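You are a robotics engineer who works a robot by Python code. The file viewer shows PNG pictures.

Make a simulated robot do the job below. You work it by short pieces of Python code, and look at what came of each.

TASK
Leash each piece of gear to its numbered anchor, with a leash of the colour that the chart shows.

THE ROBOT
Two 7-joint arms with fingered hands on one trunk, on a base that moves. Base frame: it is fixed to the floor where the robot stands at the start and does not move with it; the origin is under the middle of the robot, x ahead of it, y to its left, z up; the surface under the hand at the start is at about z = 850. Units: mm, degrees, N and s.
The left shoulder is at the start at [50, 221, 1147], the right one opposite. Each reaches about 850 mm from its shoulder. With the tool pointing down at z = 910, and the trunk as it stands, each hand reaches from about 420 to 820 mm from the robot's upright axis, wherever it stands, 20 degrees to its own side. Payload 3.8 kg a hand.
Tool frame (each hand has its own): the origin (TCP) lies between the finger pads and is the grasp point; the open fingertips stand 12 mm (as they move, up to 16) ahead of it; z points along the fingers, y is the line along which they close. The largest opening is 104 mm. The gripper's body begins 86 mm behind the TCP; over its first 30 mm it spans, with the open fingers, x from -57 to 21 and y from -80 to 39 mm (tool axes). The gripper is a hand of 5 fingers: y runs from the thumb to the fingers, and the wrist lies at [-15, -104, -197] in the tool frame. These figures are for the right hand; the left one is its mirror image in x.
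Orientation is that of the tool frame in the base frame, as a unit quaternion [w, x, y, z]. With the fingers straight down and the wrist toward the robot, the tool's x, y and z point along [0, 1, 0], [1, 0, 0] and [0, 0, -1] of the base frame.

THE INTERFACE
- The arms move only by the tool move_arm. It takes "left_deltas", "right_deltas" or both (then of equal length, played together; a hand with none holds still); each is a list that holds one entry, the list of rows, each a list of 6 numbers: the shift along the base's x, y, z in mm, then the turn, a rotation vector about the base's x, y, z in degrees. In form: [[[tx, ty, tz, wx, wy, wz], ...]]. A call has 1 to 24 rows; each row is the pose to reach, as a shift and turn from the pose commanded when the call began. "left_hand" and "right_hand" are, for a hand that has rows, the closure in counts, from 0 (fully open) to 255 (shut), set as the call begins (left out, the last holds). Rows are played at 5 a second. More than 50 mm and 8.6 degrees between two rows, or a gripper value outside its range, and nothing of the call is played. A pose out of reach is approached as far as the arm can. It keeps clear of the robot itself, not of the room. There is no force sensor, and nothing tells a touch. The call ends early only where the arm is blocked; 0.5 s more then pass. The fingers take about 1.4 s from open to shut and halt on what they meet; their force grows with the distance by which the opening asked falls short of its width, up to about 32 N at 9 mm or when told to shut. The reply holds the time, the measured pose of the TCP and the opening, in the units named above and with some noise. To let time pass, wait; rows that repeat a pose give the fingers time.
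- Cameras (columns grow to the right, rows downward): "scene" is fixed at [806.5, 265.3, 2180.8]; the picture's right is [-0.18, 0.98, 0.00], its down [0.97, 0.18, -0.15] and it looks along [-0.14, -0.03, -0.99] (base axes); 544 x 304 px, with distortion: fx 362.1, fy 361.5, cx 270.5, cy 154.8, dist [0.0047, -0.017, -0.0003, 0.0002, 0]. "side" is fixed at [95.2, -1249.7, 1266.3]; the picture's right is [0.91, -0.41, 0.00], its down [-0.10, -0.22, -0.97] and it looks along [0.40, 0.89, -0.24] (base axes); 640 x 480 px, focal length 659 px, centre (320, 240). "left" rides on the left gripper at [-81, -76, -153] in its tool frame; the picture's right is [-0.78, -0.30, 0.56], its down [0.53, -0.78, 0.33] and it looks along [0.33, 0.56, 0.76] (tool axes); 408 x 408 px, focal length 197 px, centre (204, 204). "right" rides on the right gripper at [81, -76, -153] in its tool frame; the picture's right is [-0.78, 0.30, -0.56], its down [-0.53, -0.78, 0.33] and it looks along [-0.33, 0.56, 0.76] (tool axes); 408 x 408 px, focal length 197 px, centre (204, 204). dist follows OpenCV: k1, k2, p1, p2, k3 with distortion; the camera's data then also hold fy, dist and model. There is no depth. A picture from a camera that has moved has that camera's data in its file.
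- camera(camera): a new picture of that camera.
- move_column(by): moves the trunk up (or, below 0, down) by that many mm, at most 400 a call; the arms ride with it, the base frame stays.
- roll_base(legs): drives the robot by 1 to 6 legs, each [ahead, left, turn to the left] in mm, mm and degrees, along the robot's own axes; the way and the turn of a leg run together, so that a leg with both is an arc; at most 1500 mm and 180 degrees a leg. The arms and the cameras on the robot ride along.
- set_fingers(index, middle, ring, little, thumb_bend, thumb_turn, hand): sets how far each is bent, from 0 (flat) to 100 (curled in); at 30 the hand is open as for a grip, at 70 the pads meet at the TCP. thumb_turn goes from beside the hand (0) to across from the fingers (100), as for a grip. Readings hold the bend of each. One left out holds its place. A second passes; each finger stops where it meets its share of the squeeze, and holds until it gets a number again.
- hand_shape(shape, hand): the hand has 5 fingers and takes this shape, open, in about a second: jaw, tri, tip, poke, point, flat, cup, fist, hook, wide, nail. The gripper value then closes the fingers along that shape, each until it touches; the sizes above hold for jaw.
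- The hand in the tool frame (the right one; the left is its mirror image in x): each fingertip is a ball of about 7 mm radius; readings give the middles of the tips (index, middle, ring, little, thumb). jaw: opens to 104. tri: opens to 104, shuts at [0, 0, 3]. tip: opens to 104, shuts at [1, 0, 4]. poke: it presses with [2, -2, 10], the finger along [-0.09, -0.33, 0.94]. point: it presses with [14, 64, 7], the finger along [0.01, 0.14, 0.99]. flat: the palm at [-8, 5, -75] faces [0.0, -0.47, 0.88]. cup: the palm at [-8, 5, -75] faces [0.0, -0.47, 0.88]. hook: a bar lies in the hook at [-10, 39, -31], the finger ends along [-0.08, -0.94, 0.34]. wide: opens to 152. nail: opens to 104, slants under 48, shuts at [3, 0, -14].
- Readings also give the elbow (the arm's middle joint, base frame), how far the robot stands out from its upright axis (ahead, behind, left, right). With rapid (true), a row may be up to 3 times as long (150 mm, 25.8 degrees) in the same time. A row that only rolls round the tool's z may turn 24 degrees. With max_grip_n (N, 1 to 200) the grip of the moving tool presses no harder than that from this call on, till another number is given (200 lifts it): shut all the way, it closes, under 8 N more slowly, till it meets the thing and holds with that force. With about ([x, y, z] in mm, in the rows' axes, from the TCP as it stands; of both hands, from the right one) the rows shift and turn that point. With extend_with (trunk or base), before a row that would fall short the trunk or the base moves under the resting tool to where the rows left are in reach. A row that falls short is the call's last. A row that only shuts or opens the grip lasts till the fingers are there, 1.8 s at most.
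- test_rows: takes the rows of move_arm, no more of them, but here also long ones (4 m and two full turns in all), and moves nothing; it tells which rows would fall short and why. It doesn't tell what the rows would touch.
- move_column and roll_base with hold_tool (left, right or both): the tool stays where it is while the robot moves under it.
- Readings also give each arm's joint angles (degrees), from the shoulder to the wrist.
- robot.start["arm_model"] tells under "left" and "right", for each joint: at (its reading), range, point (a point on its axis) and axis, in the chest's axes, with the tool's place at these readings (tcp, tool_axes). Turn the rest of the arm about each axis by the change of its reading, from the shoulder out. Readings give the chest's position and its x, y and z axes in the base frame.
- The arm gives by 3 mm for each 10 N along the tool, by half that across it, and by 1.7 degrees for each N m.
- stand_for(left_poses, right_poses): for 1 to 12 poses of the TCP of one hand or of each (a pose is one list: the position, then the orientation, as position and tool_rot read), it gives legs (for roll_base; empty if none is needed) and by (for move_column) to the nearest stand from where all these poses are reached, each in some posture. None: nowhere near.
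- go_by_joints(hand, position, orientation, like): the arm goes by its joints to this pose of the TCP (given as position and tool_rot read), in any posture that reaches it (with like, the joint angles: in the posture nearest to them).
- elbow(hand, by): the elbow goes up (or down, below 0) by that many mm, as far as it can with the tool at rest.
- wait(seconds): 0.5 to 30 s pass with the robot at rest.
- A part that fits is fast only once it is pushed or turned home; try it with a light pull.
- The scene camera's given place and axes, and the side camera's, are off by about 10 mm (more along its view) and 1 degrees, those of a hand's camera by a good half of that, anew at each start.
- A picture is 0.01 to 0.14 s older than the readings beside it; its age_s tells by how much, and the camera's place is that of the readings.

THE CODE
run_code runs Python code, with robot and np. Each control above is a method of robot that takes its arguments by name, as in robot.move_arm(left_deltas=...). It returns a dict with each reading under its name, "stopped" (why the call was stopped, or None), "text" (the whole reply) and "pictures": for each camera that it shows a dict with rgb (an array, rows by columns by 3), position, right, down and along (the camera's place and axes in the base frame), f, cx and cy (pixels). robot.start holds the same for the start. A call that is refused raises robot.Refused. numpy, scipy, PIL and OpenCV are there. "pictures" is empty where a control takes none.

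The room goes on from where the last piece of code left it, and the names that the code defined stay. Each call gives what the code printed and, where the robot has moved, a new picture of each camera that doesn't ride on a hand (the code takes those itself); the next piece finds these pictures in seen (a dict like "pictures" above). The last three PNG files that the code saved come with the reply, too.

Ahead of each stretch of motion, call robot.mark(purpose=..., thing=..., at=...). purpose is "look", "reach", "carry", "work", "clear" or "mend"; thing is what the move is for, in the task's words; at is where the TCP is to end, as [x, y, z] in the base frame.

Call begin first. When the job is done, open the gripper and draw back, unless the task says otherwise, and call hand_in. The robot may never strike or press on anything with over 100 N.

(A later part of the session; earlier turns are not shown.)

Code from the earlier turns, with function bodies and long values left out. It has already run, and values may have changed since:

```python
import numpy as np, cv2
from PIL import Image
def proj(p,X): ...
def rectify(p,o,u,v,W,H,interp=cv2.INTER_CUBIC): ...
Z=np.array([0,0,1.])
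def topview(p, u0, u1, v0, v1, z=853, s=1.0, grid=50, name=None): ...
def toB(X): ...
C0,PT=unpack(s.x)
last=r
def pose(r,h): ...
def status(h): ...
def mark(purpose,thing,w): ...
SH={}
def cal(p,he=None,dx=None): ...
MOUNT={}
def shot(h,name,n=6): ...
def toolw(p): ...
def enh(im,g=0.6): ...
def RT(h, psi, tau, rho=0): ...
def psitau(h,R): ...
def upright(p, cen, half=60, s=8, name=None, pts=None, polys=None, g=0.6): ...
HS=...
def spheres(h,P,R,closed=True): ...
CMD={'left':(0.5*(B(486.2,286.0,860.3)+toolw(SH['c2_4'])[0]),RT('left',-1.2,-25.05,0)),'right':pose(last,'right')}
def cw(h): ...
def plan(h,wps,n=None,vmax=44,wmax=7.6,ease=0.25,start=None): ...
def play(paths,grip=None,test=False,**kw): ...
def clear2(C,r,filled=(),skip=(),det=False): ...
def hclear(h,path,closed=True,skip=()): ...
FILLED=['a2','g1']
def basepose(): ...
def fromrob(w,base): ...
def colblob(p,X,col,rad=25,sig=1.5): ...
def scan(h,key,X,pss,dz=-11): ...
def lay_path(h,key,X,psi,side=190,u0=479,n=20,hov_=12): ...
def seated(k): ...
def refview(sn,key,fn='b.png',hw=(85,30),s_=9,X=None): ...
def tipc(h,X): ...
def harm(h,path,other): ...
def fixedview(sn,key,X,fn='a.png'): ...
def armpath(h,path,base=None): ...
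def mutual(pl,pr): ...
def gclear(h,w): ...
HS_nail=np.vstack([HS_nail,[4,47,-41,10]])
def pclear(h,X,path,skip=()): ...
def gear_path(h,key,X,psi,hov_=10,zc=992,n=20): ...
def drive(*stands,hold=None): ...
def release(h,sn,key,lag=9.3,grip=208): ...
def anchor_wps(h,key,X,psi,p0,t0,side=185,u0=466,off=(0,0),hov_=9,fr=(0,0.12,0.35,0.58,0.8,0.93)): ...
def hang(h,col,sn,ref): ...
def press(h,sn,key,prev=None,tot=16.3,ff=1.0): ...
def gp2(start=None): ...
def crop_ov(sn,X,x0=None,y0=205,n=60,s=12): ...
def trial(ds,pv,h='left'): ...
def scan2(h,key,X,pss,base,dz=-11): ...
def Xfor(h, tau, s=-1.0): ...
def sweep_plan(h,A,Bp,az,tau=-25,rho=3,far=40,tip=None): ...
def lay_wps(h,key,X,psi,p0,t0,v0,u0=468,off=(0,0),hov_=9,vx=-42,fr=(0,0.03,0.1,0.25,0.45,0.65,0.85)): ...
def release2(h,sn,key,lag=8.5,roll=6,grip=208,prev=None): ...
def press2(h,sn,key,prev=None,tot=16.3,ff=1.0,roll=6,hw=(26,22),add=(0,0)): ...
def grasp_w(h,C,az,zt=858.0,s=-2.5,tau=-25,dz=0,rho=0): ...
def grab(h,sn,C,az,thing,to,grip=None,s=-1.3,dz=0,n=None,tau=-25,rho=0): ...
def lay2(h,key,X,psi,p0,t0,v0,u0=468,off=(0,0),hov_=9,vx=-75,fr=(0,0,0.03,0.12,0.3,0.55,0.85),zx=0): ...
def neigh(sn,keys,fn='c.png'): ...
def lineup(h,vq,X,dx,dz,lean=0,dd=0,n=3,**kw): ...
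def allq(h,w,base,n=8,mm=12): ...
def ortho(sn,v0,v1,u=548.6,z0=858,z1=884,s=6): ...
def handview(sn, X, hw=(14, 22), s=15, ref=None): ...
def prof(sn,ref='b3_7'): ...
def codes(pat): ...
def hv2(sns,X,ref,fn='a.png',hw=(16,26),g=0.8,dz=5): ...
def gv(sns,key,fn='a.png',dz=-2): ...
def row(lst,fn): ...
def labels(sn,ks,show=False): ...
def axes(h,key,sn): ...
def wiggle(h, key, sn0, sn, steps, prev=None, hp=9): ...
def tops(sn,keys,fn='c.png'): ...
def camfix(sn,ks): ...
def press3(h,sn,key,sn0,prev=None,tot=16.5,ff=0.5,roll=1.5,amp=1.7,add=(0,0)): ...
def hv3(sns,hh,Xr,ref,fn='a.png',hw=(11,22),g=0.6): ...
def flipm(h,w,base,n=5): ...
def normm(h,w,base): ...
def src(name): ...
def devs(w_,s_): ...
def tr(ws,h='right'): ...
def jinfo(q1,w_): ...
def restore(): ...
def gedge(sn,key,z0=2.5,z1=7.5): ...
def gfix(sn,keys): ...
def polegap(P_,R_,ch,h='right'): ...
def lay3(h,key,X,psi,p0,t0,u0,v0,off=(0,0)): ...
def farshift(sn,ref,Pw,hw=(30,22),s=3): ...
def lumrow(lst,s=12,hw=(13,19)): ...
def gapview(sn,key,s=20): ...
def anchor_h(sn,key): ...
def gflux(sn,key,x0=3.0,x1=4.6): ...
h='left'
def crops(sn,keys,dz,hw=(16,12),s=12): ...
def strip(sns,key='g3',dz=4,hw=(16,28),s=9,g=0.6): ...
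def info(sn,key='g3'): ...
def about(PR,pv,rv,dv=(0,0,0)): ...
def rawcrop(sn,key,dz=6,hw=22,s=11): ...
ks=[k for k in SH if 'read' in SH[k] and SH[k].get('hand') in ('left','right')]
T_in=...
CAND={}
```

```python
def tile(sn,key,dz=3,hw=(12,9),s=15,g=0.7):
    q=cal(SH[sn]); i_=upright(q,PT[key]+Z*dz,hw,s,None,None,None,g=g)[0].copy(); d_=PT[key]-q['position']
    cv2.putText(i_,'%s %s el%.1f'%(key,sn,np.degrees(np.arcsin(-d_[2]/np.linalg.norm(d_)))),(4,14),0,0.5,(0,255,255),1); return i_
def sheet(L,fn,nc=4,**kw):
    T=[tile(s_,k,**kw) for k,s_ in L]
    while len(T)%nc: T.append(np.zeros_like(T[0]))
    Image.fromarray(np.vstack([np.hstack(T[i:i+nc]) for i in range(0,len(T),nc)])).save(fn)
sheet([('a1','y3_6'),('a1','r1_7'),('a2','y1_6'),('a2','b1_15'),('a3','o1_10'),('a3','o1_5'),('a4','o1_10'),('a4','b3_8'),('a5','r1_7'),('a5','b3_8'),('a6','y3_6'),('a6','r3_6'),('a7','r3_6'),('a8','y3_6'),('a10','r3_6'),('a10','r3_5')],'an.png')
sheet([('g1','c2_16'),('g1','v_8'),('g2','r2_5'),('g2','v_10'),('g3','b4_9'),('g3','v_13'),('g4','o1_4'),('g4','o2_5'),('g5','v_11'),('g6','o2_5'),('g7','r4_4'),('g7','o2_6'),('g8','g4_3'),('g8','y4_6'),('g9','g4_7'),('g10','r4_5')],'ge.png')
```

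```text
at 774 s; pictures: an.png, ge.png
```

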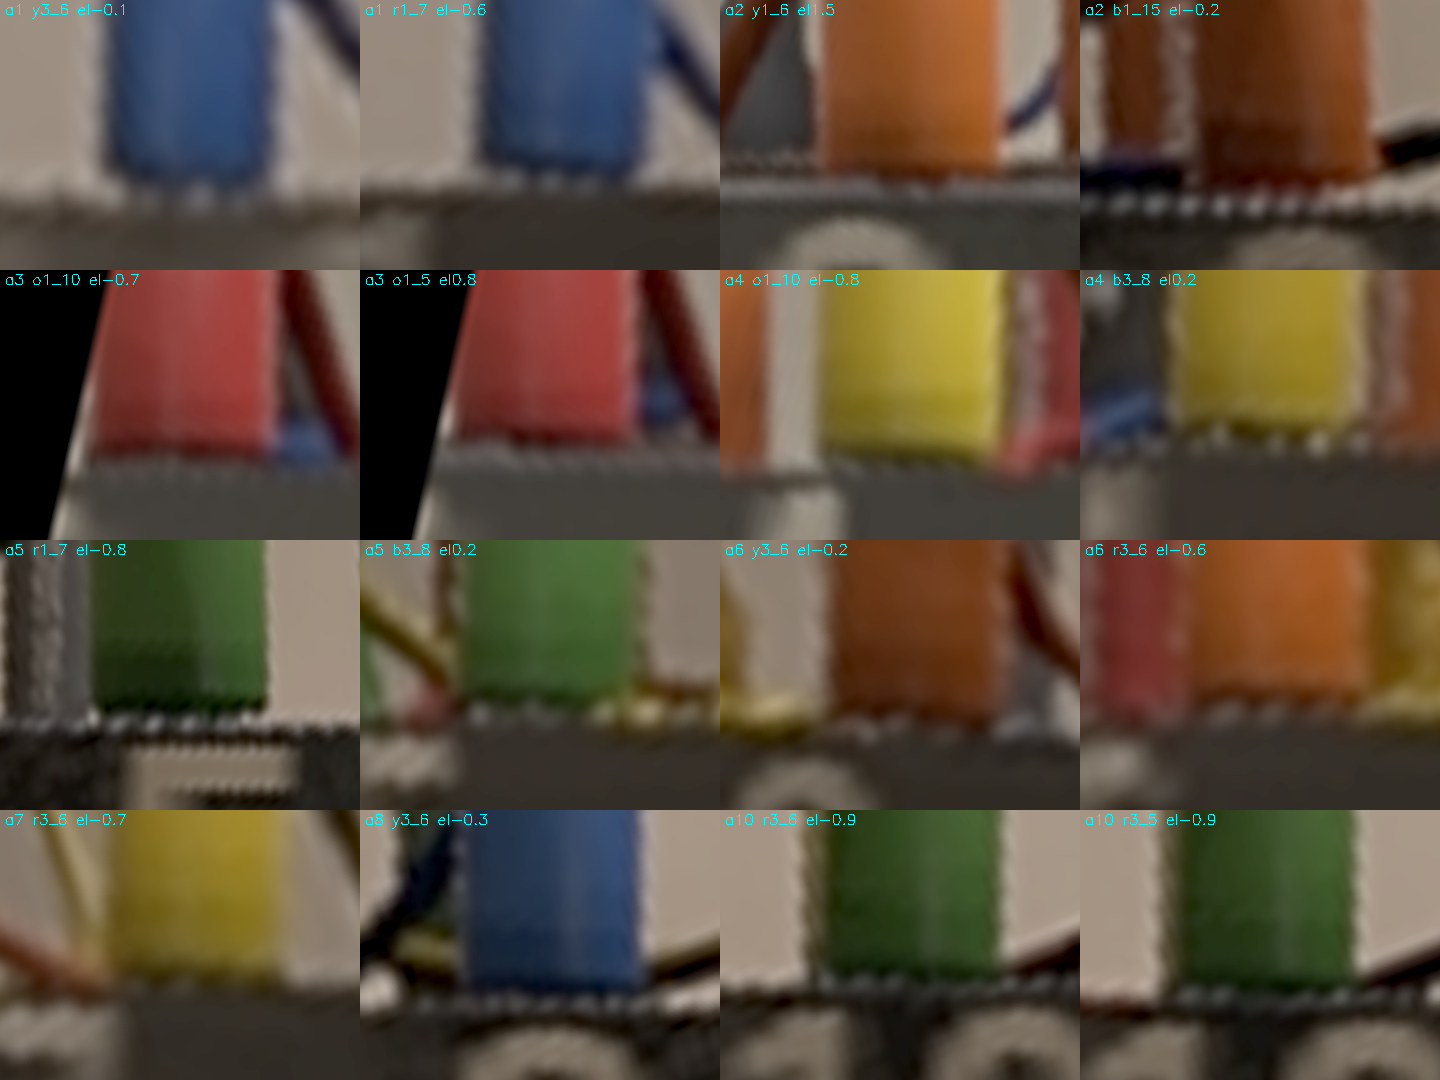

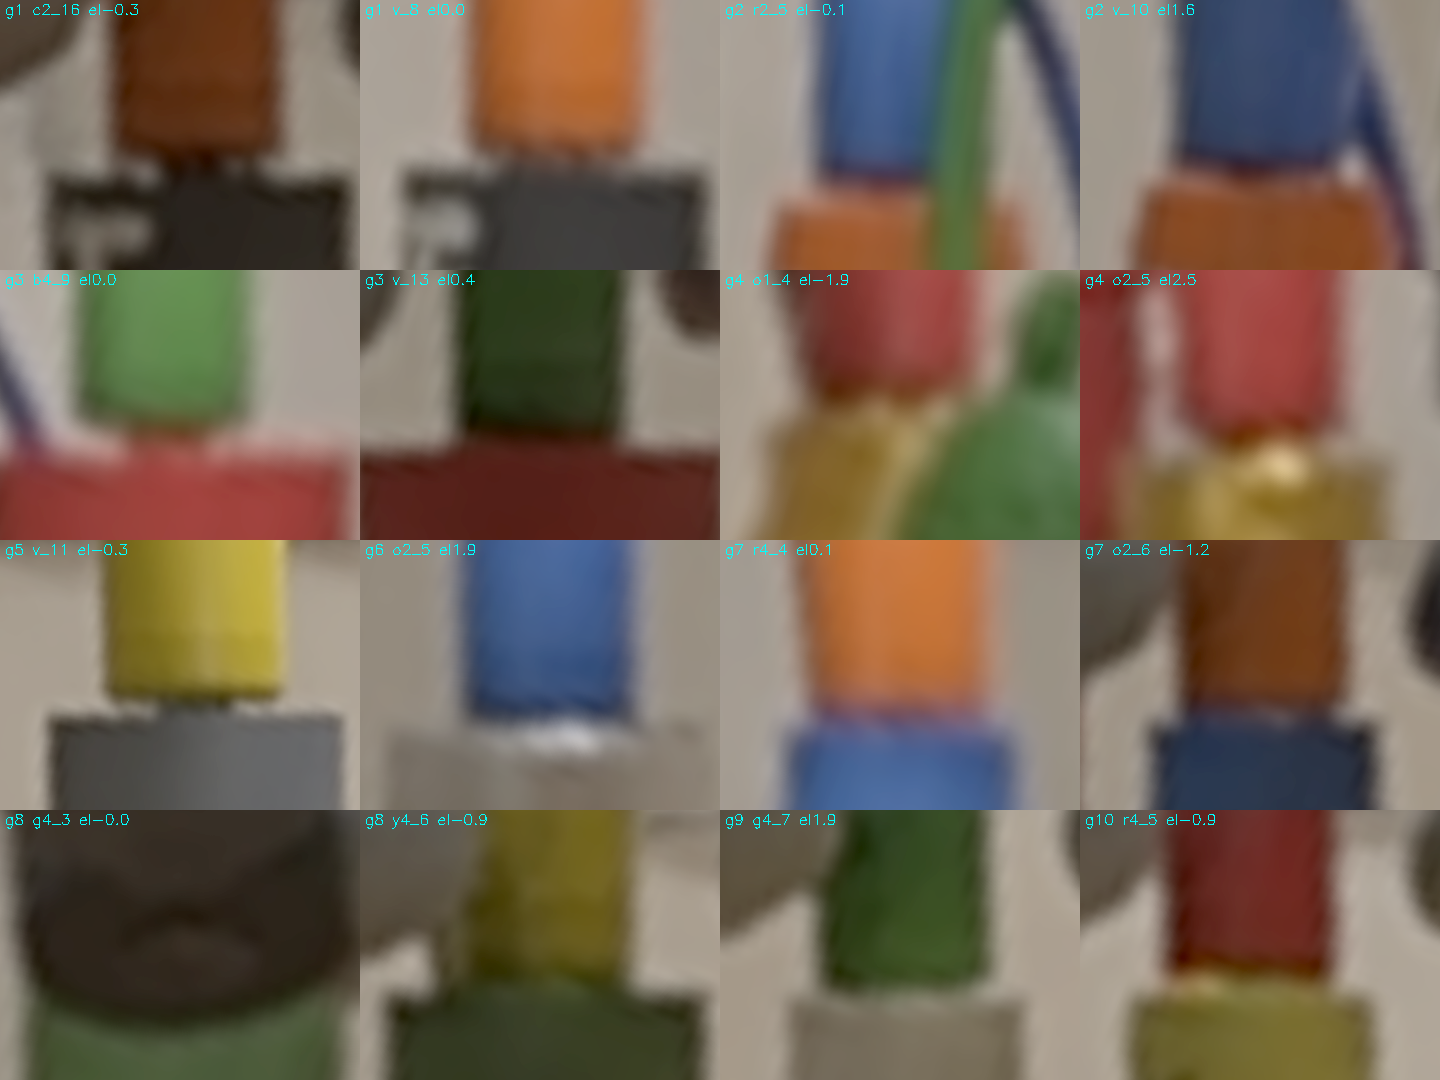

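```python
for sn in ['o1_4','o1_5','o1_6','o1_7','o1_8','o1_9','o1_10','o1_11','o1_12']: info(sn,'a6')
sheet([('a6',s_) for s_ in ['o1_5','o1_6','o1_7','o1_8','o1_9','o1_10','o1_11','o1_12']],'a6.png',dz=11,hw=(12,17),s=15)
import glob,os
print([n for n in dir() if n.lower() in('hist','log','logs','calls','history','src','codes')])
import linecache
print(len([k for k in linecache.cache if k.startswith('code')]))
```

```text
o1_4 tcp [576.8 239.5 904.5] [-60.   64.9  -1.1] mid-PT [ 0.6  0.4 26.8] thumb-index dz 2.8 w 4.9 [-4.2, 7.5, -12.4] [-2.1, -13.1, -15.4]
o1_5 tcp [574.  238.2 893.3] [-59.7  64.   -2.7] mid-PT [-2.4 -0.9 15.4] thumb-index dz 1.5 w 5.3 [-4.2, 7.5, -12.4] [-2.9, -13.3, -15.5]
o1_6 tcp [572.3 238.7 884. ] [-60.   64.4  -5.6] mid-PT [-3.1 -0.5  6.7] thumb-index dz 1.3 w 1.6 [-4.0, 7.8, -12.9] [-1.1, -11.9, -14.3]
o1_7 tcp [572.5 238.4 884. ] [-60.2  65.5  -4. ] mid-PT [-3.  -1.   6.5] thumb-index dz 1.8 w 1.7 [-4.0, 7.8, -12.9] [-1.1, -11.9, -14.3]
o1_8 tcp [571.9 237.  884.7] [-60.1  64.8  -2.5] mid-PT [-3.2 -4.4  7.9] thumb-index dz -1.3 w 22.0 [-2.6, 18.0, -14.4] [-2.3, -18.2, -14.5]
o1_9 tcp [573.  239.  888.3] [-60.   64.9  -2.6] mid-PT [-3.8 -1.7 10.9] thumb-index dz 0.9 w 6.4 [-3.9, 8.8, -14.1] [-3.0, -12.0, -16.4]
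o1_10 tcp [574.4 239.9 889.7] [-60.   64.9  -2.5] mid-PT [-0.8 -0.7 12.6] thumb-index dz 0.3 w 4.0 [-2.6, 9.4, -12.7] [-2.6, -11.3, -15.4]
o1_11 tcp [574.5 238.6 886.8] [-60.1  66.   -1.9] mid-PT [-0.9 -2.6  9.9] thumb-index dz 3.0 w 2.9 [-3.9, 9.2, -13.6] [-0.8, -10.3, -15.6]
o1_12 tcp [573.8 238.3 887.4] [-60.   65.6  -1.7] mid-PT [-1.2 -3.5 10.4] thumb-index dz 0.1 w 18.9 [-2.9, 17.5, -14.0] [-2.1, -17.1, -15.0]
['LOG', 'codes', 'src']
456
at 774 s; pictures: a6.png
```

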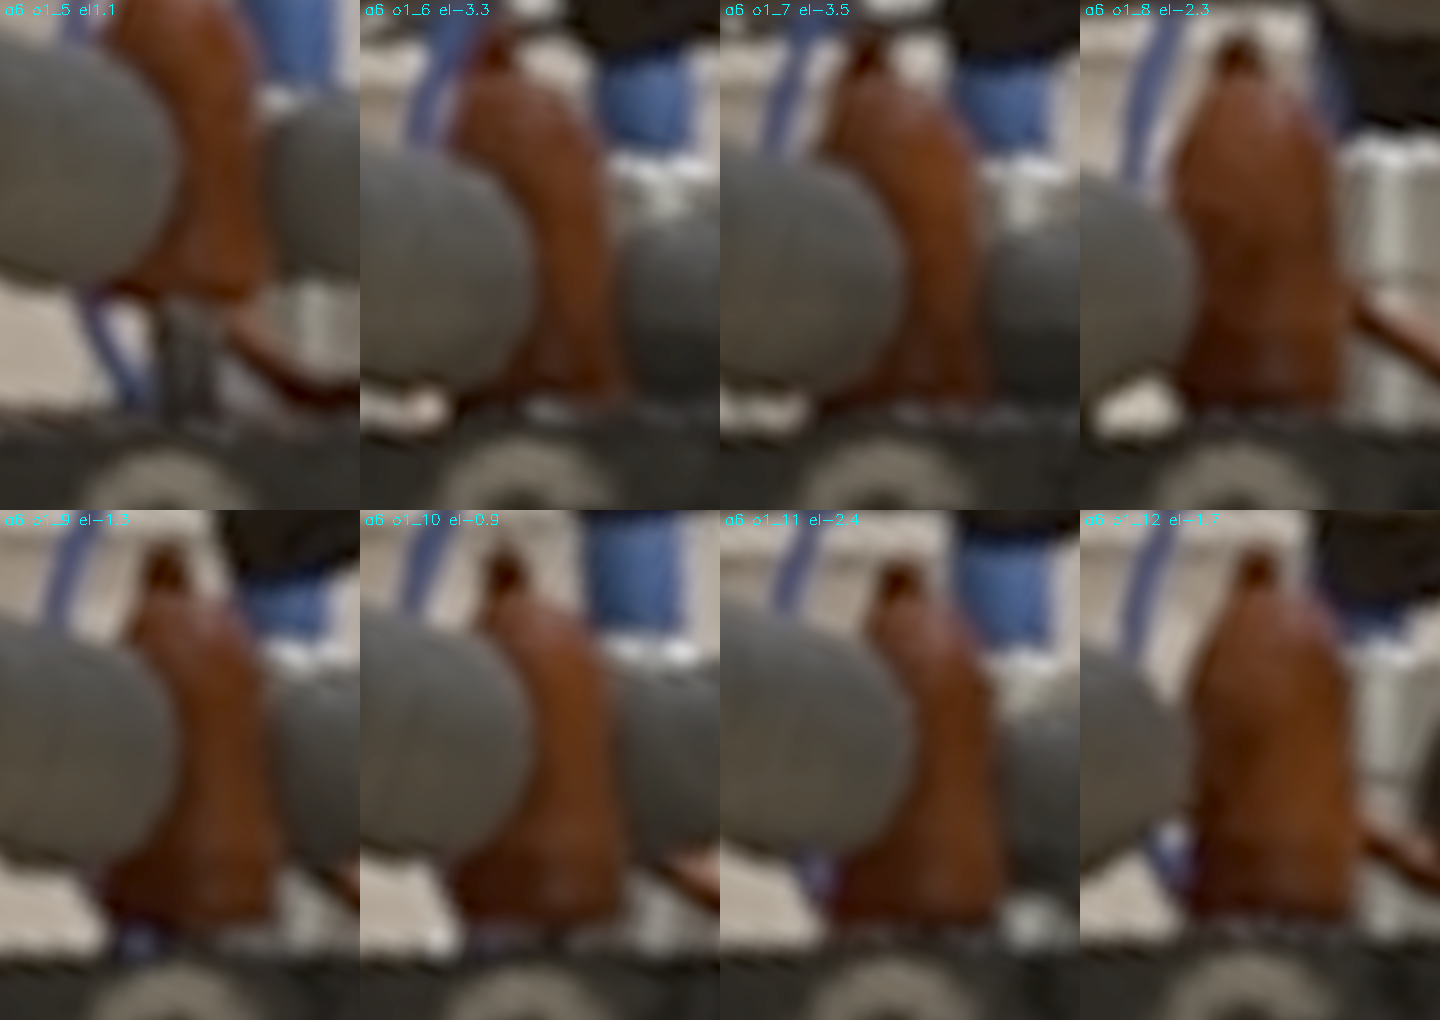

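```python
CK=sorted([k for k in linecache.cache if k.startswith('code')],key=lambda k:int(''.join(c for c in k if c.isdigit()) or 0))
def lin(im): 
    x=im.astype(float)/255; return np.where(x<=0.04045,x/12.92,((x+0.055)/1.055)**2.4)
def rawview(sn,key,dz=5,hw=(16,24),s=10):
    q=cal(SH[sn]); cen=PT[key]+Z*dz; a=cen-q['position']; a/=np.linalg.norm(a); r=np.cross(a,Z); r/=np.linalg.norm(r); dn=np.cross(a,r)
    return rectify(q,cen-r*hw[0]-dn*hw[1],r/s,dn/s,2*hw[0]*s,2*hw[1]*s)
T=[]
for sn,key in [('v_2','g3'),('v_8','g3'),('v_13','g3'),('v_8','g5'),('v_11','g5')]:
    im=rawview(sn,key).astype(float); g_=im[...,1]; lo,hi=np.percentile(g_[150:270,135:190],[2,98])
    T.append(np.clip((g_-lo+6)/(hi-lo+12),0,1)*255)
T=np.hstack(T).astype(np.uint8); T=cv2.cvtColor(T,cv2.COLOR_GRAY2RGB)
for y in range(0,480,20): 
    for x in range(0,1600,320): cv2.line(T,(x,y),(x+8,y),(0,255,255),1); cv2.putText(T,str(y),(x+10,y+4),0,0.3,(0,255,255),1)
Image.fromarray(T).save('prof.png')
Image.fromarray(np.hstack([enh(rawview(sn,'g3',dz=-20,hw=(17,46),s=10),0.55) for sn in ['v_2','v_8','v_13']])).save('case.png')
```

```text
at 774 s; pictures: prof.png, case.png
```

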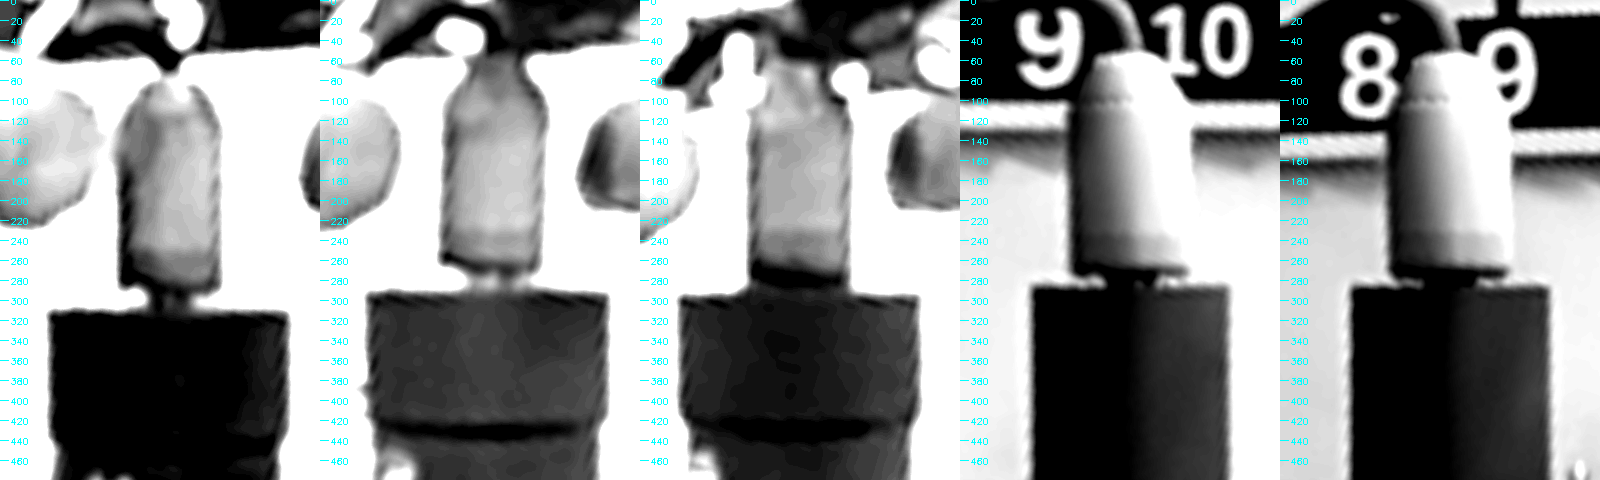

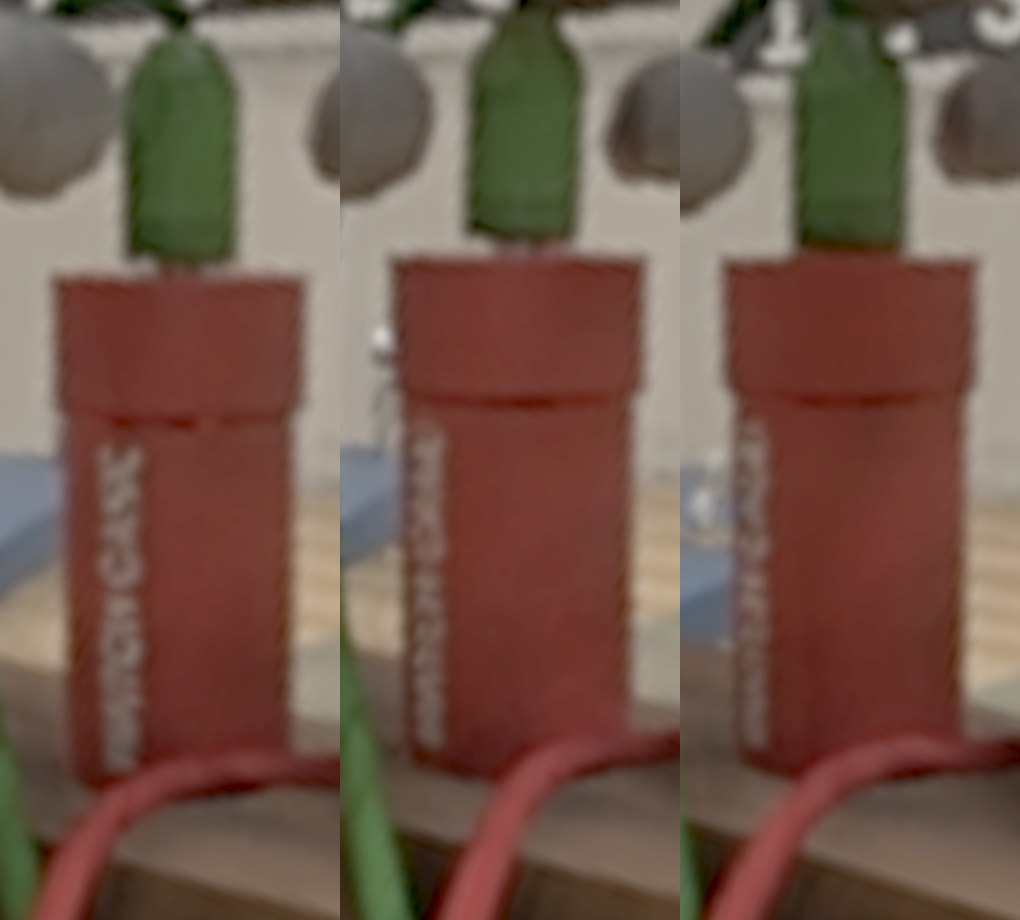

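```python
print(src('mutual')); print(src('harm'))
w0=cw('left'); p0=np.array(w0[:3]); zb=toB(CMD['left'][1][:,2])*[1,1,0]; zb/=np.linalg.norm(zb); print(np.round(w0,1),zb.round(2),np.round(cw('right'),1))
print(basepose(), last['stands out'])
wl=(500,385,1080,-20,25,0); wr=(470,-30,1080,35,8,0)
ph=[tuple(p0-zb*10+Z*5)+tuple(w0[3:]),tuple(p0-zb*22+Z*22)+(w0[3]-2,w0[4],-2),tuple(p0-zb*36+Z*70)+(w0[3]-4,w0[4]-4,0)]
pl1=plan('left',ph,n=5)
print(hclear('left',pl1,skip=('g3',)),hclear('left',pl1))
pl2=plan('left',[wl],start=pl1[-1],n=8); pr2=plan('right',[wr],n=8)
print(hclear('left',pl2,closed=False),hclear('right',pr2,closed=False))
play({'left':pl1+pl2,'right':[CMD['right']]*5+pr2},test=True)
for P_,R_ in pl1+pl2: print(toB(P_).round(),np.round(psitau('left',R_)))
```

```text
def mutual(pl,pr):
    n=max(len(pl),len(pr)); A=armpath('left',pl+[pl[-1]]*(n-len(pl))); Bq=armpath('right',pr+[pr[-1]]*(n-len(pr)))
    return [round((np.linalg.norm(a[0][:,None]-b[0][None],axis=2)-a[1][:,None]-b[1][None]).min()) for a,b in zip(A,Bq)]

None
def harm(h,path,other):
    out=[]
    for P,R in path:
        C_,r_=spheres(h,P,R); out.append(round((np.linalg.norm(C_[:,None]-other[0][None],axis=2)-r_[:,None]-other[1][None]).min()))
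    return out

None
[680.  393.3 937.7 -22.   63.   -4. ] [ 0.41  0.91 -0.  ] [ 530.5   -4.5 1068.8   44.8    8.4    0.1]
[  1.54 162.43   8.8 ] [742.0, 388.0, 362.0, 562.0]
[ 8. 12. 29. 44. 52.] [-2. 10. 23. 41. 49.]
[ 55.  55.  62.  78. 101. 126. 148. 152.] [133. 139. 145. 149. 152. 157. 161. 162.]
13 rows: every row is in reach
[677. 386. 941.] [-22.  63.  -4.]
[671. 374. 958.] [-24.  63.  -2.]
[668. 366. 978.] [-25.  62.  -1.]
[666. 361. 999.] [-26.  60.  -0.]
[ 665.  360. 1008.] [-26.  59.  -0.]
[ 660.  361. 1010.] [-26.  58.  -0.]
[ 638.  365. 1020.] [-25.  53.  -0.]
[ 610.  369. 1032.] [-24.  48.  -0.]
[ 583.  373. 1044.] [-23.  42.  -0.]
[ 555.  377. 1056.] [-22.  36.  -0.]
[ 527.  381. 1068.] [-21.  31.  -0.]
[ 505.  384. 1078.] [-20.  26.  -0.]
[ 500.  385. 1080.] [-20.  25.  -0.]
at 774 s; pictures: scene, side
```

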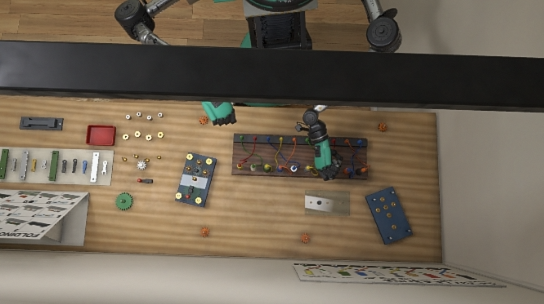

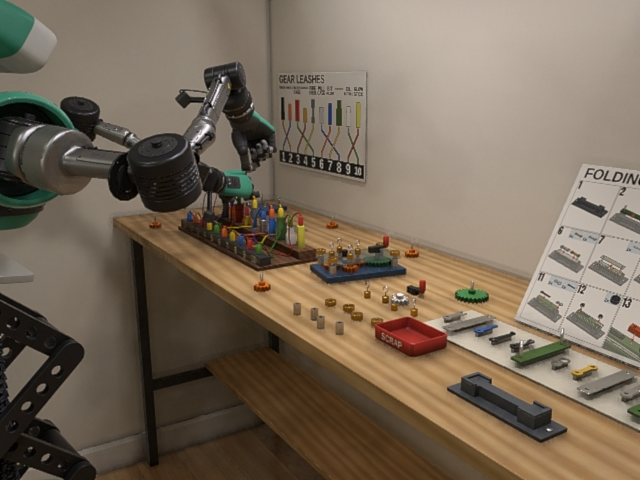

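```python
mark('clear','green plug in the match case',wl)
pa=plan('left',[tuple(p0-zb*9+Z*4)+tuple(w0[3:]),tuple(p0-zb*24+Z*10)+(w0[3]-2,w0[4],-2)],n=3)
print(hclear('left',pa,skip=('g3',)))
play({'left':pa})
p=shot('left','v_14',48); q=cal(SH['v_14']); print(toB(q['position']).round(1))
Image.fromarray(np.hstack([upright(q,PT[k]+Z*7,(14,24),14,None,None,None,g=0.7)[0] for k in ['g1','g3','g5']]+[upright(cal(SH['v_1']),PT['g3']+Z*7,(14,24),14,None,None,None,g=0.7)[0]])).save('row2.png')
Image.fromarray(enh(p['rgb'],0.7)).resize((1020,1020),Image.LANCZOS).save('b.png')
```

```text
[8. 5. 5.]
[527.9 242.9 943. ]
at 775 s; pictures: scene, side, row2.png, b.png
```

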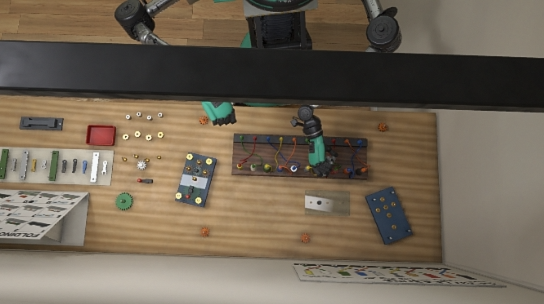

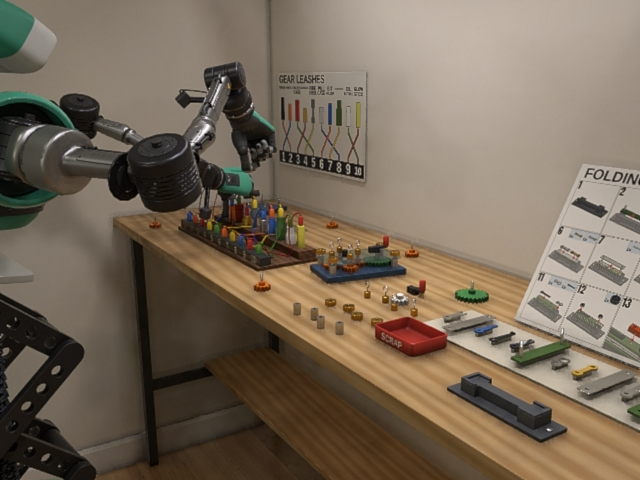

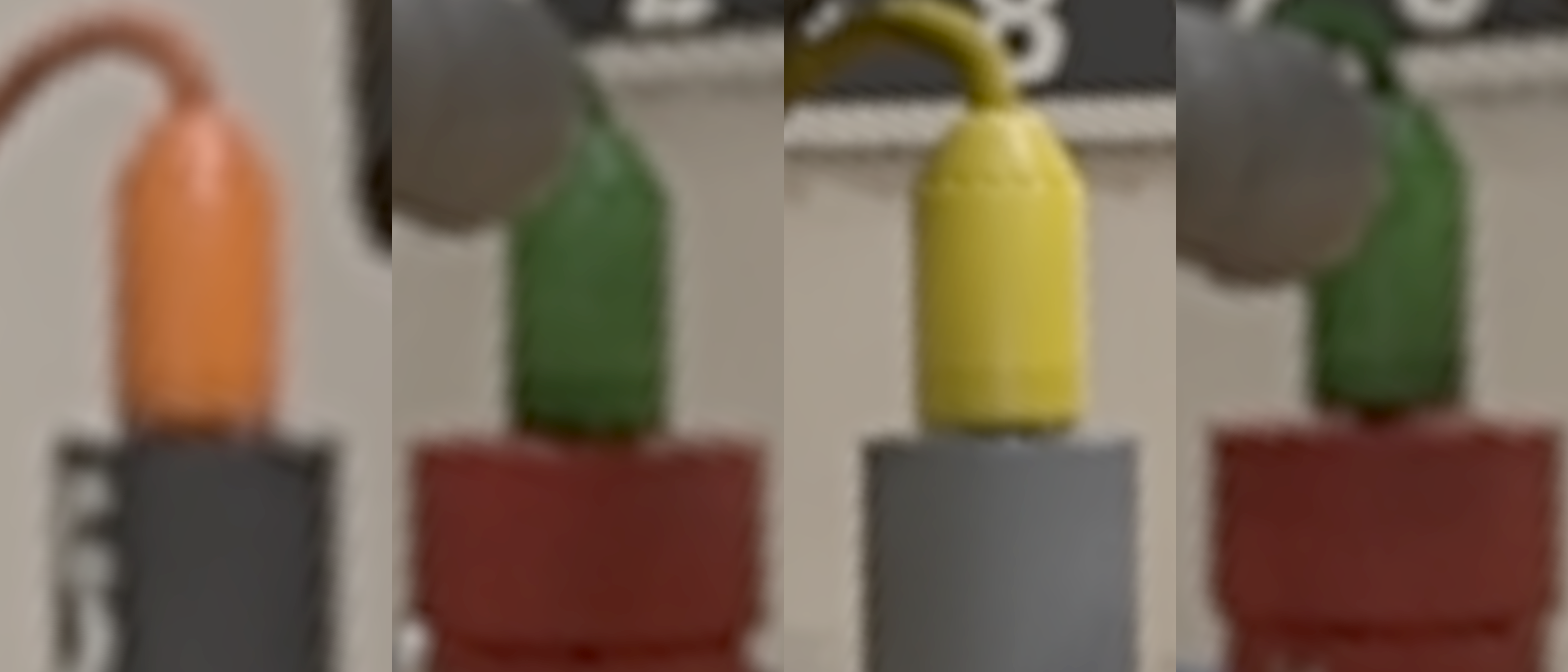

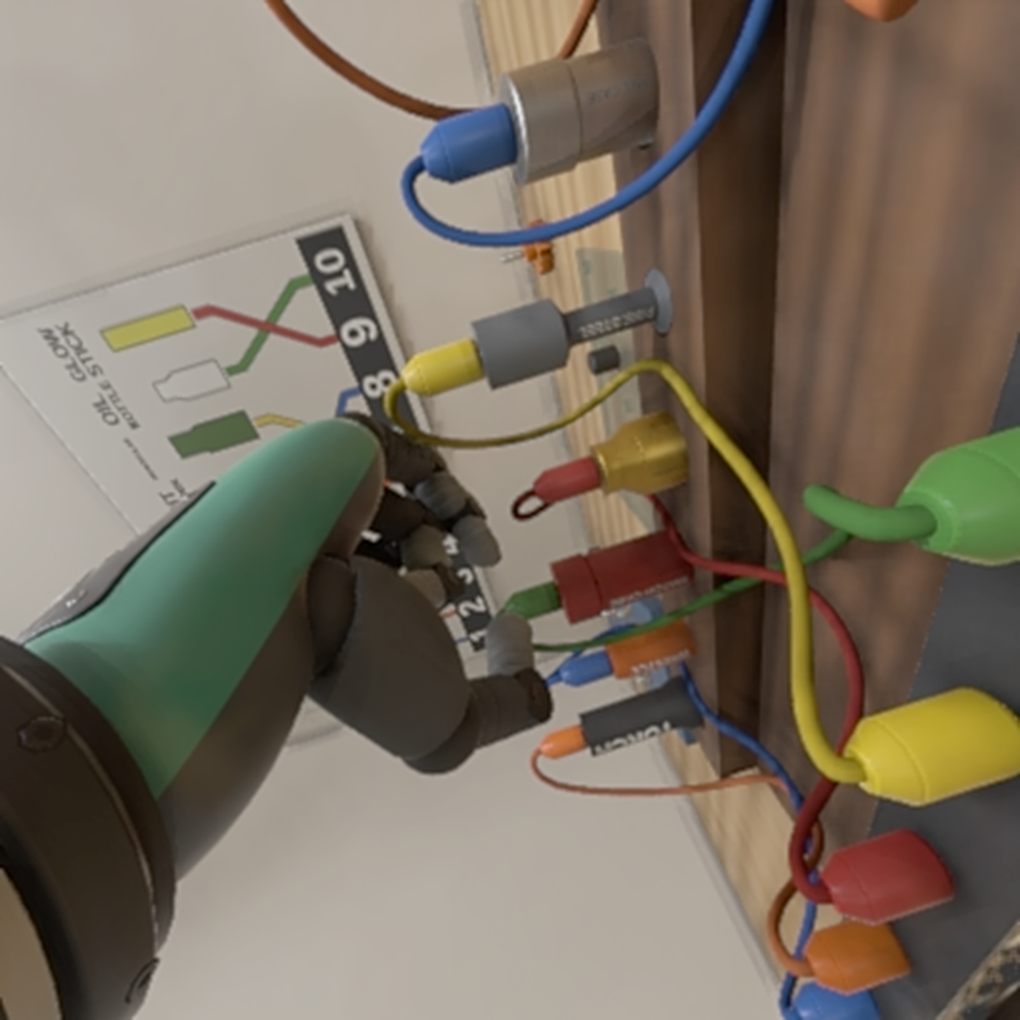

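```python
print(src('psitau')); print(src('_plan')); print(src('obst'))
for sn in ['y1_6','g1_5','pl7','o1_10']: print(sn,toB(pose(SH[sn]['read'],'left')[0]).round(1),np.round(psitau('left',pose(SH[sn]['read'],'left')[1]),1),SH[sn]['read']['robot x, y, heading'],np.round(SH[sn]['read']['left_joint angles']))
TM=np.array([-3.3,-0.9,-14.2])
def atplug(key,ps,ta,ro=-3,hz=12.5):
    P_,R_=plan('left',[(0,0,0,ps,ta,ro)],n=2,start=CMD['left'])[-1] if False else (None,None)
    R_=plan('left',[tuple(cw('left')[:3])+(ps,ta,ro)],n=30)[-1][1]
    return PT[key]+Z*hz-R_@TM,R_
for key in ['a3','a4','a5']:
    for ps in [-35,-45,-55,-65,-75]:
        PR=atplug(key,ps,63); print(key,ps,clear2(*spheres('left',*PR),FILLED,(key,),det=True))
```

```text
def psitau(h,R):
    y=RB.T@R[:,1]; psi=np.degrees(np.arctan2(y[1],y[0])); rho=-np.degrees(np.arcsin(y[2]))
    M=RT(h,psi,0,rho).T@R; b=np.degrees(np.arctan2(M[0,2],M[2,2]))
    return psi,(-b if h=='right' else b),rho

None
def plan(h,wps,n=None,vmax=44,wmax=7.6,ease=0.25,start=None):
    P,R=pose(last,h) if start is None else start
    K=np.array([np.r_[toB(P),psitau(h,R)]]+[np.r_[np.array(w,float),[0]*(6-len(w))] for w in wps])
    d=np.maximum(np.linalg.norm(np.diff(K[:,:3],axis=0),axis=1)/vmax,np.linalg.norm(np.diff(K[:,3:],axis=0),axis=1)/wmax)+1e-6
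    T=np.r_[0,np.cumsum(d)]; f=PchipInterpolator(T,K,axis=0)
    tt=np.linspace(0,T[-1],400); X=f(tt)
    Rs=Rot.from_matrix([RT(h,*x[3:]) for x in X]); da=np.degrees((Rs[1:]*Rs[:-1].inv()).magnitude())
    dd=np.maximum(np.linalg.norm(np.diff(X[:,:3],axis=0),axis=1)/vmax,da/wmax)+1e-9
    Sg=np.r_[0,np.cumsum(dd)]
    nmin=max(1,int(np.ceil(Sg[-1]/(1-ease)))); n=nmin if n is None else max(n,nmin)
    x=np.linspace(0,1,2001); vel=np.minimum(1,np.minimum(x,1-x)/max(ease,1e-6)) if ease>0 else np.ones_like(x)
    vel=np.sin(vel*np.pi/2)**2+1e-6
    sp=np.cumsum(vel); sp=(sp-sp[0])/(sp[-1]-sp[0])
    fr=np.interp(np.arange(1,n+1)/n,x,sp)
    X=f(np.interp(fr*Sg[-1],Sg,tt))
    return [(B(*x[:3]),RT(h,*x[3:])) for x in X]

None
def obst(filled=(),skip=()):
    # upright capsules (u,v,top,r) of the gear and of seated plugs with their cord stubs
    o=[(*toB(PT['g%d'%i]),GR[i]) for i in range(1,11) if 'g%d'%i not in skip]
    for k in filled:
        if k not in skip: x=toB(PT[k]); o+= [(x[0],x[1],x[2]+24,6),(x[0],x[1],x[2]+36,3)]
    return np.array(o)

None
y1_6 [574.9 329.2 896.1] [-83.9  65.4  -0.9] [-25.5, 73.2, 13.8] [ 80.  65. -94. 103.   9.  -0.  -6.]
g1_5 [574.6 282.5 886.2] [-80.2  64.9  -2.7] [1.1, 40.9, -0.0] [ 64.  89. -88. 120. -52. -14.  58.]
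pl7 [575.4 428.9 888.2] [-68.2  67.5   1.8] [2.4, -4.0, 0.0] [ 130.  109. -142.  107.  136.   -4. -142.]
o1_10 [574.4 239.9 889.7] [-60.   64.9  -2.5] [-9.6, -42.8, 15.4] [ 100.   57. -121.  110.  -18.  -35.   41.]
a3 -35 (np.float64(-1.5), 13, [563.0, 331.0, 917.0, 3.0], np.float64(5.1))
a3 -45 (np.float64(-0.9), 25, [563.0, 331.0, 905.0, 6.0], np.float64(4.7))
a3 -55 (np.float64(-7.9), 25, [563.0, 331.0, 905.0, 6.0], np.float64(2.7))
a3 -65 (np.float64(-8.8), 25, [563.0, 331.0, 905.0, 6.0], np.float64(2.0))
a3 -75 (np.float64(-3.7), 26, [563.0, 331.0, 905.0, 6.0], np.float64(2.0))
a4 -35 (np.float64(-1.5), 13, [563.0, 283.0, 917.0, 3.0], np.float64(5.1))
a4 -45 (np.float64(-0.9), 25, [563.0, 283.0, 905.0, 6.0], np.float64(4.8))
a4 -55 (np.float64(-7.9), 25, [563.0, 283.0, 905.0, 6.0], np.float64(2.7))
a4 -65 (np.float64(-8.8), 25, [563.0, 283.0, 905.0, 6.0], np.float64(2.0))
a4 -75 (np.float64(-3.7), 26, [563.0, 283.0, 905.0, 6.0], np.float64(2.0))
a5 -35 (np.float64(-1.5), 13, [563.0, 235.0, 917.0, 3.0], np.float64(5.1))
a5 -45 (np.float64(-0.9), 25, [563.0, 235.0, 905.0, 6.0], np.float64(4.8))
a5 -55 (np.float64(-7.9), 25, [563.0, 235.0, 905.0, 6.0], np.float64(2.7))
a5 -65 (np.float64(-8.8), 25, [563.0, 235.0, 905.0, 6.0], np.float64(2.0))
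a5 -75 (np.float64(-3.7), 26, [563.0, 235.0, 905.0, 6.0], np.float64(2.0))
at 775 s; pictures: none, as the robot has not moved
```

```python
def atplug(key,ps,ta,ro=-3,hz=12.5):
    R_=RT('left',ps,ta,ro); return PT[key]+Z*hz-R_@TM,R_
for ta in [30,38,45,52,58]:
    print(ta,[(ps,float(round(min(clear2(*spheres('left',*atplug('a3',ps,ta,-2,13)),FILLED,('a3',),det=True)[i] for i in (0,3)),1))) for ps in [-10,-20,-30,-40,-50,-60,-70,-80,-90]])
for ps,ta in [(-20,45),(-30,45),(-40,45),(-30,52),(-40,52)]:
    P_,R_=atplug('a3',ps,ta,-2,13); t_,M_=MOUNT['left']; print(ps,ta,'cam',toB(P_+R_@t_).round(),clear2(*spheres('left',P_,R_),FILLED,('a3',),det=True))
print(np.round(HS,0)); print(np.round(HS_nail,0))
Image.fromarray(enh(topview(cal(SH['v_0']),520,720,230,520,z=900,s=4),0.7)).save('a.png')
```

```text
30 [(-10, 5.6), (-20, 5.6), (-30, 5.6), (-40, 5.6), (-50, 4.1), (-60, -1.4), (-70, -8.5), (-80, -7.0), (-90, -2.7)]
38 [(-10, 5.7), (-20, 5.7), (-30, 5.7), (-40, 5.7), (-50, 4.1), (-60, -4.0), (-70, -10.0), (-80, -4.4), (-90, -1.8)]
45 [(-10, 5.8), (-20, 5.8), (-30, 5.8), (-40, 5.8), (-50, 1.3), (-60, -5.7), (-70, -9.4), (-80, -2.0), (-90, -1.0)]
52 [(-10, 1.4), (-20, 1.6), (-30, 1.7), (-40, 2.2), (-50, -1.3), (-60, -6.7), (-70, -7.5), (-80, -0.7), (-90, -1.1)]
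58 [(-10, -1.9), (-20, -1.3), (-30, -1.5), (-40, 0.4), (-50, -3.3), (-60, -7.2), (-70, -6.7), (-80, -0.4), (-90, -1.1)]
-20 45 cam [439. 261. 934.] (np.float64(6.6), 2, [563.0, 331.0, 917.0, 3.0], np.float64(5.8))
-30 45 cam [420. 285. 934.] (np.float64(6.5), 13, [563.0, 331.0, 917.0, 3.0], np.float64(5.8))
-40 45 cam [406. 311. 934.] (np.float64(6.3), 13, [563.0, 331.0, 917.0, 3.0], np.float64(5.8))
-30 52 cam [419. 281. 915.] (np.float64(1.7), 13, [563.0, 331.0, 917.0, 3.0], np.float64(5.8))
-40 52 cam [404. 307. 915.] (np.float64(2.2), 13, [563.0, 331.0, 917.0, 3.0], np.float64(5.8))
[[ -17.   10.  -88.   25.]
 [ -40.   10.  -85.   20.]
 [   5.   15.  -85.   20.]
 [ -17.  -20. -105.   25.]
 [ -40.  -20. -103.   20.]
 [   5.  -20. -103.   22.]
 [ -15.  -62. -138.   42.]
 [ -15.  -85. -170.   38.]
 [ -15. -104. -197.   48.]
 [  84.  -82. -161.   20.]
 [  50.  -76. -155.   10.]
 [   5.  -42.  -85.   17.]
 [   3.  -48.  -55.   13.]
 [   5.   30.  -70.   10.]
 [ -10.   15.  -35.   12.]
 [ -27.   12.  -42.   12.]
 [ -42.    8.  -48.   12.]
 [ -10.   30.  -45.   10.]
 [ -27.   27.  -50.   10.]
 [ -42.   22.  -55.   10.]]
[[  2. -13. -15.   8.]
 [  2. -34. -15.  10.]
 [  3. -42. -35.  11.]
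 [  3.   9. -14.   7.]
 [  3.  26. -20.   8.]
 [  4.  38. -37.   9.]
 [  4.  47. -41.  10.]]
at 775 s; pictures: a.png
```

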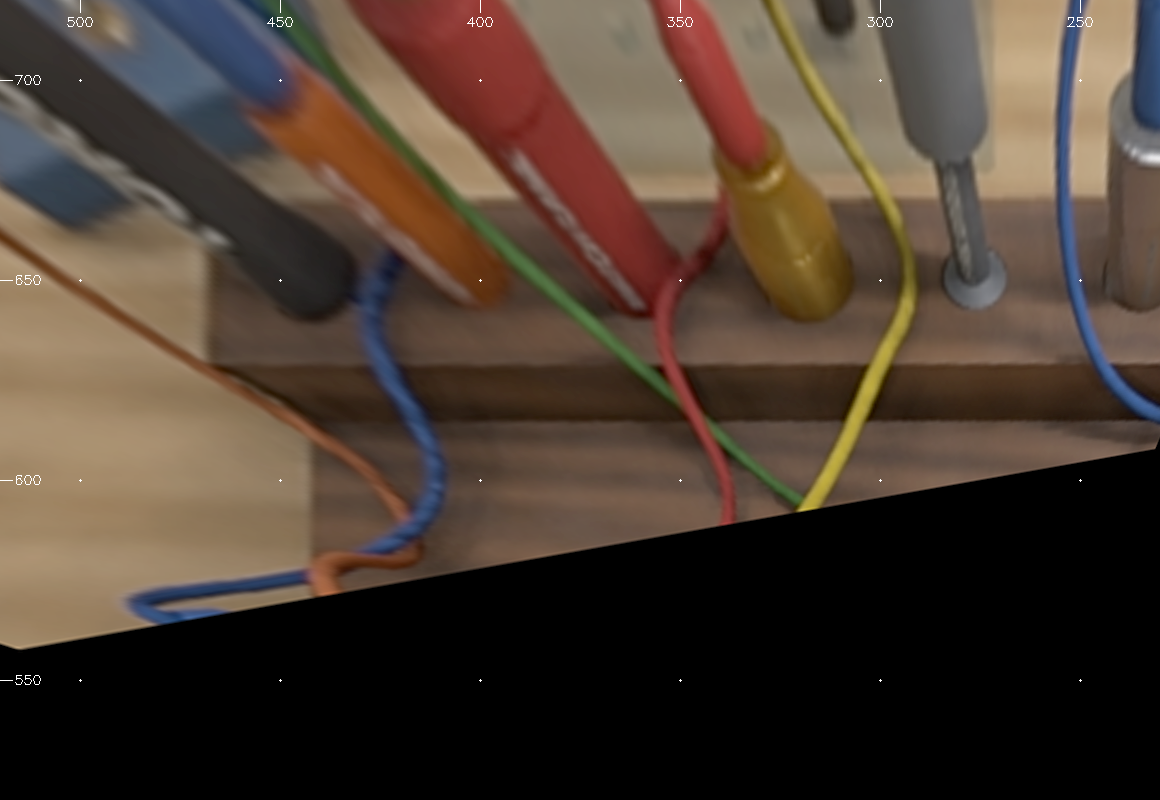

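```python
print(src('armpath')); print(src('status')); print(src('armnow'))
G=atplug('a3',-40,45,-1,13.0); gz=toB(G[1][:,2]); g0=toB(G[0]); print(g0.round(1),gz.round(2))
w1=cw('left'); p1=np.array(w1[:3])
pre=tuple(g0-gz*24+Z*6)+(-40,45,-1)
pth=plan('left',[tuple(p1+[-6,-4,38])+(-26,58,-1),(610,372,975,-34,49,-1),tuple(g0-gz*30+Z*32)+(-40,45,-1),pre],n=10)
print(hclear('left',pth)); print(hclear('left',pth,skip=('a3',)))
A_=armpath('left',pth); print([ (round(float((toB(a[0])[:,1]+a[1]).max())),round(float((toB(a[0])[:,2]-a[1]).min()))) for a in A_])
print(mutual(pth,[CMD['right']]))
play({'left':pth+[G]},test=True); print(last['left_elbow'],toB(np.array(last['left_elbow'])))
```

```text
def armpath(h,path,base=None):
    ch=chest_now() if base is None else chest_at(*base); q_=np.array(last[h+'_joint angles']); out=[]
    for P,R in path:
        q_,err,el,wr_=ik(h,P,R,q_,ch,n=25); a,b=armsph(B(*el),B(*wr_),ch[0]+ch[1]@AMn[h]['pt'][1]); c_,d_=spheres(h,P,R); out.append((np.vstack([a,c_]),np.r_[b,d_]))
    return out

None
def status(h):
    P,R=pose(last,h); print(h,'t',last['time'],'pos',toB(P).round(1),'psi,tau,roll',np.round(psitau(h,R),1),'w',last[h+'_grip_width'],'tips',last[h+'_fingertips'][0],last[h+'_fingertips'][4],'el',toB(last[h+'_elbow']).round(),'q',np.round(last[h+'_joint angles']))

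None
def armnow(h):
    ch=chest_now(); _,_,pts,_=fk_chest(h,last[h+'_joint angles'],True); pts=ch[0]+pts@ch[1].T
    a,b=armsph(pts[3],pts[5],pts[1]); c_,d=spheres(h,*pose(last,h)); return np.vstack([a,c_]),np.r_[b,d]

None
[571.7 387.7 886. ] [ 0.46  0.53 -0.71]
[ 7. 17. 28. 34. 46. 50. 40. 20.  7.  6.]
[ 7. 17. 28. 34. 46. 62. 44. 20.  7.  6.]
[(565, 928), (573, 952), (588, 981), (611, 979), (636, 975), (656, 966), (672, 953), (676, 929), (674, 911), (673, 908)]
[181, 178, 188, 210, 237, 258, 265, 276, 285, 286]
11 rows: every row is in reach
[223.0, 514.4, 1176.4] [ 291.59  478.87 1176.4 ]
at 775 s; pictures: scene, side
```

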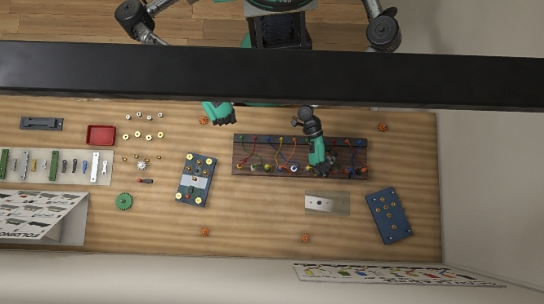

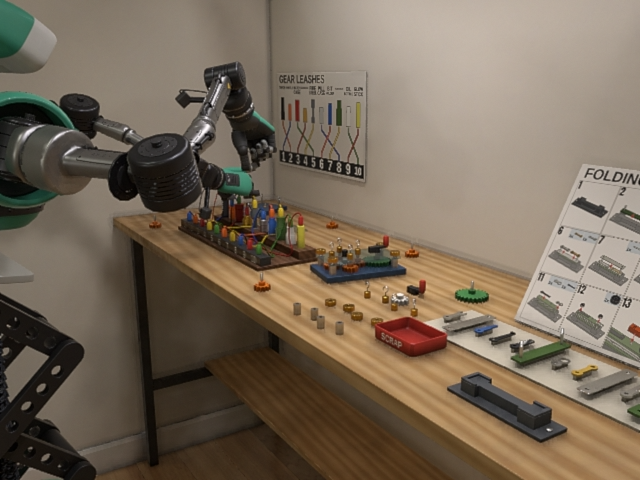

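```python
mark('reach','red leash plug in anchor 3, for a light pull',tuple(g0))
play({'left':pth}); status('left')
def tipview(sn,key,hw=(34,26),s=12,dz=13):
    q=cal(SH[sn]); Pt,Rt=toolw(SH[sn]); ft=SH[sn]['read']['left_fingertips']; ti=Pt+Rt@np.array(ft[0]); tt=Pt+Rt@np.array(ft[4])
    print(sn,'mid-PT',(toB((ti+tt)/2)-toB(PT[key])).round(1),'lag',toB(Pt-CMD['left'][0]).round(1),'w',SH[sn]['read']['left_grip_width'],ft[0],ft[4])
    return upright(q,PT[key]+Z*dz,hw,s,None,{'i':ti,'t':tt,'m':(ti+tt)/2,'p':PT[key]+Z*13,'o':PT[key]},None,g=0.6)[0]
p=shot('left','w_0',16); Image.fromarray(tipview('w_0','a3',hw=(50,40),s=10,dz=20)).save('a.png')
Image.fromarray(enh(p['rgb'],0.7)).resize((1020,1020),Image.LANCZOS).save('b.png')
```

```text
left t 777.9 pos [562.1 374.6 908.1] psi,tau,roll [-40.   45.4  -0.9] w 20.9 tips [-2.0, 18.4, -13.2] [-3.6, -18.4, -14.7] el [ 220.  593. 1174.] q [ 107.   41. -116.  112.   26.  -57.   37.]
w_0 mid-PT [ -9.3 -13.1  35.5] lag [ 0.8 -0.1 -0.6] w 20.9 [-2.0, 18.4, -13.2] [-3.6, -18.4, -14.7]
at 778 s; pictures: scene, side, a.png, b.png
```

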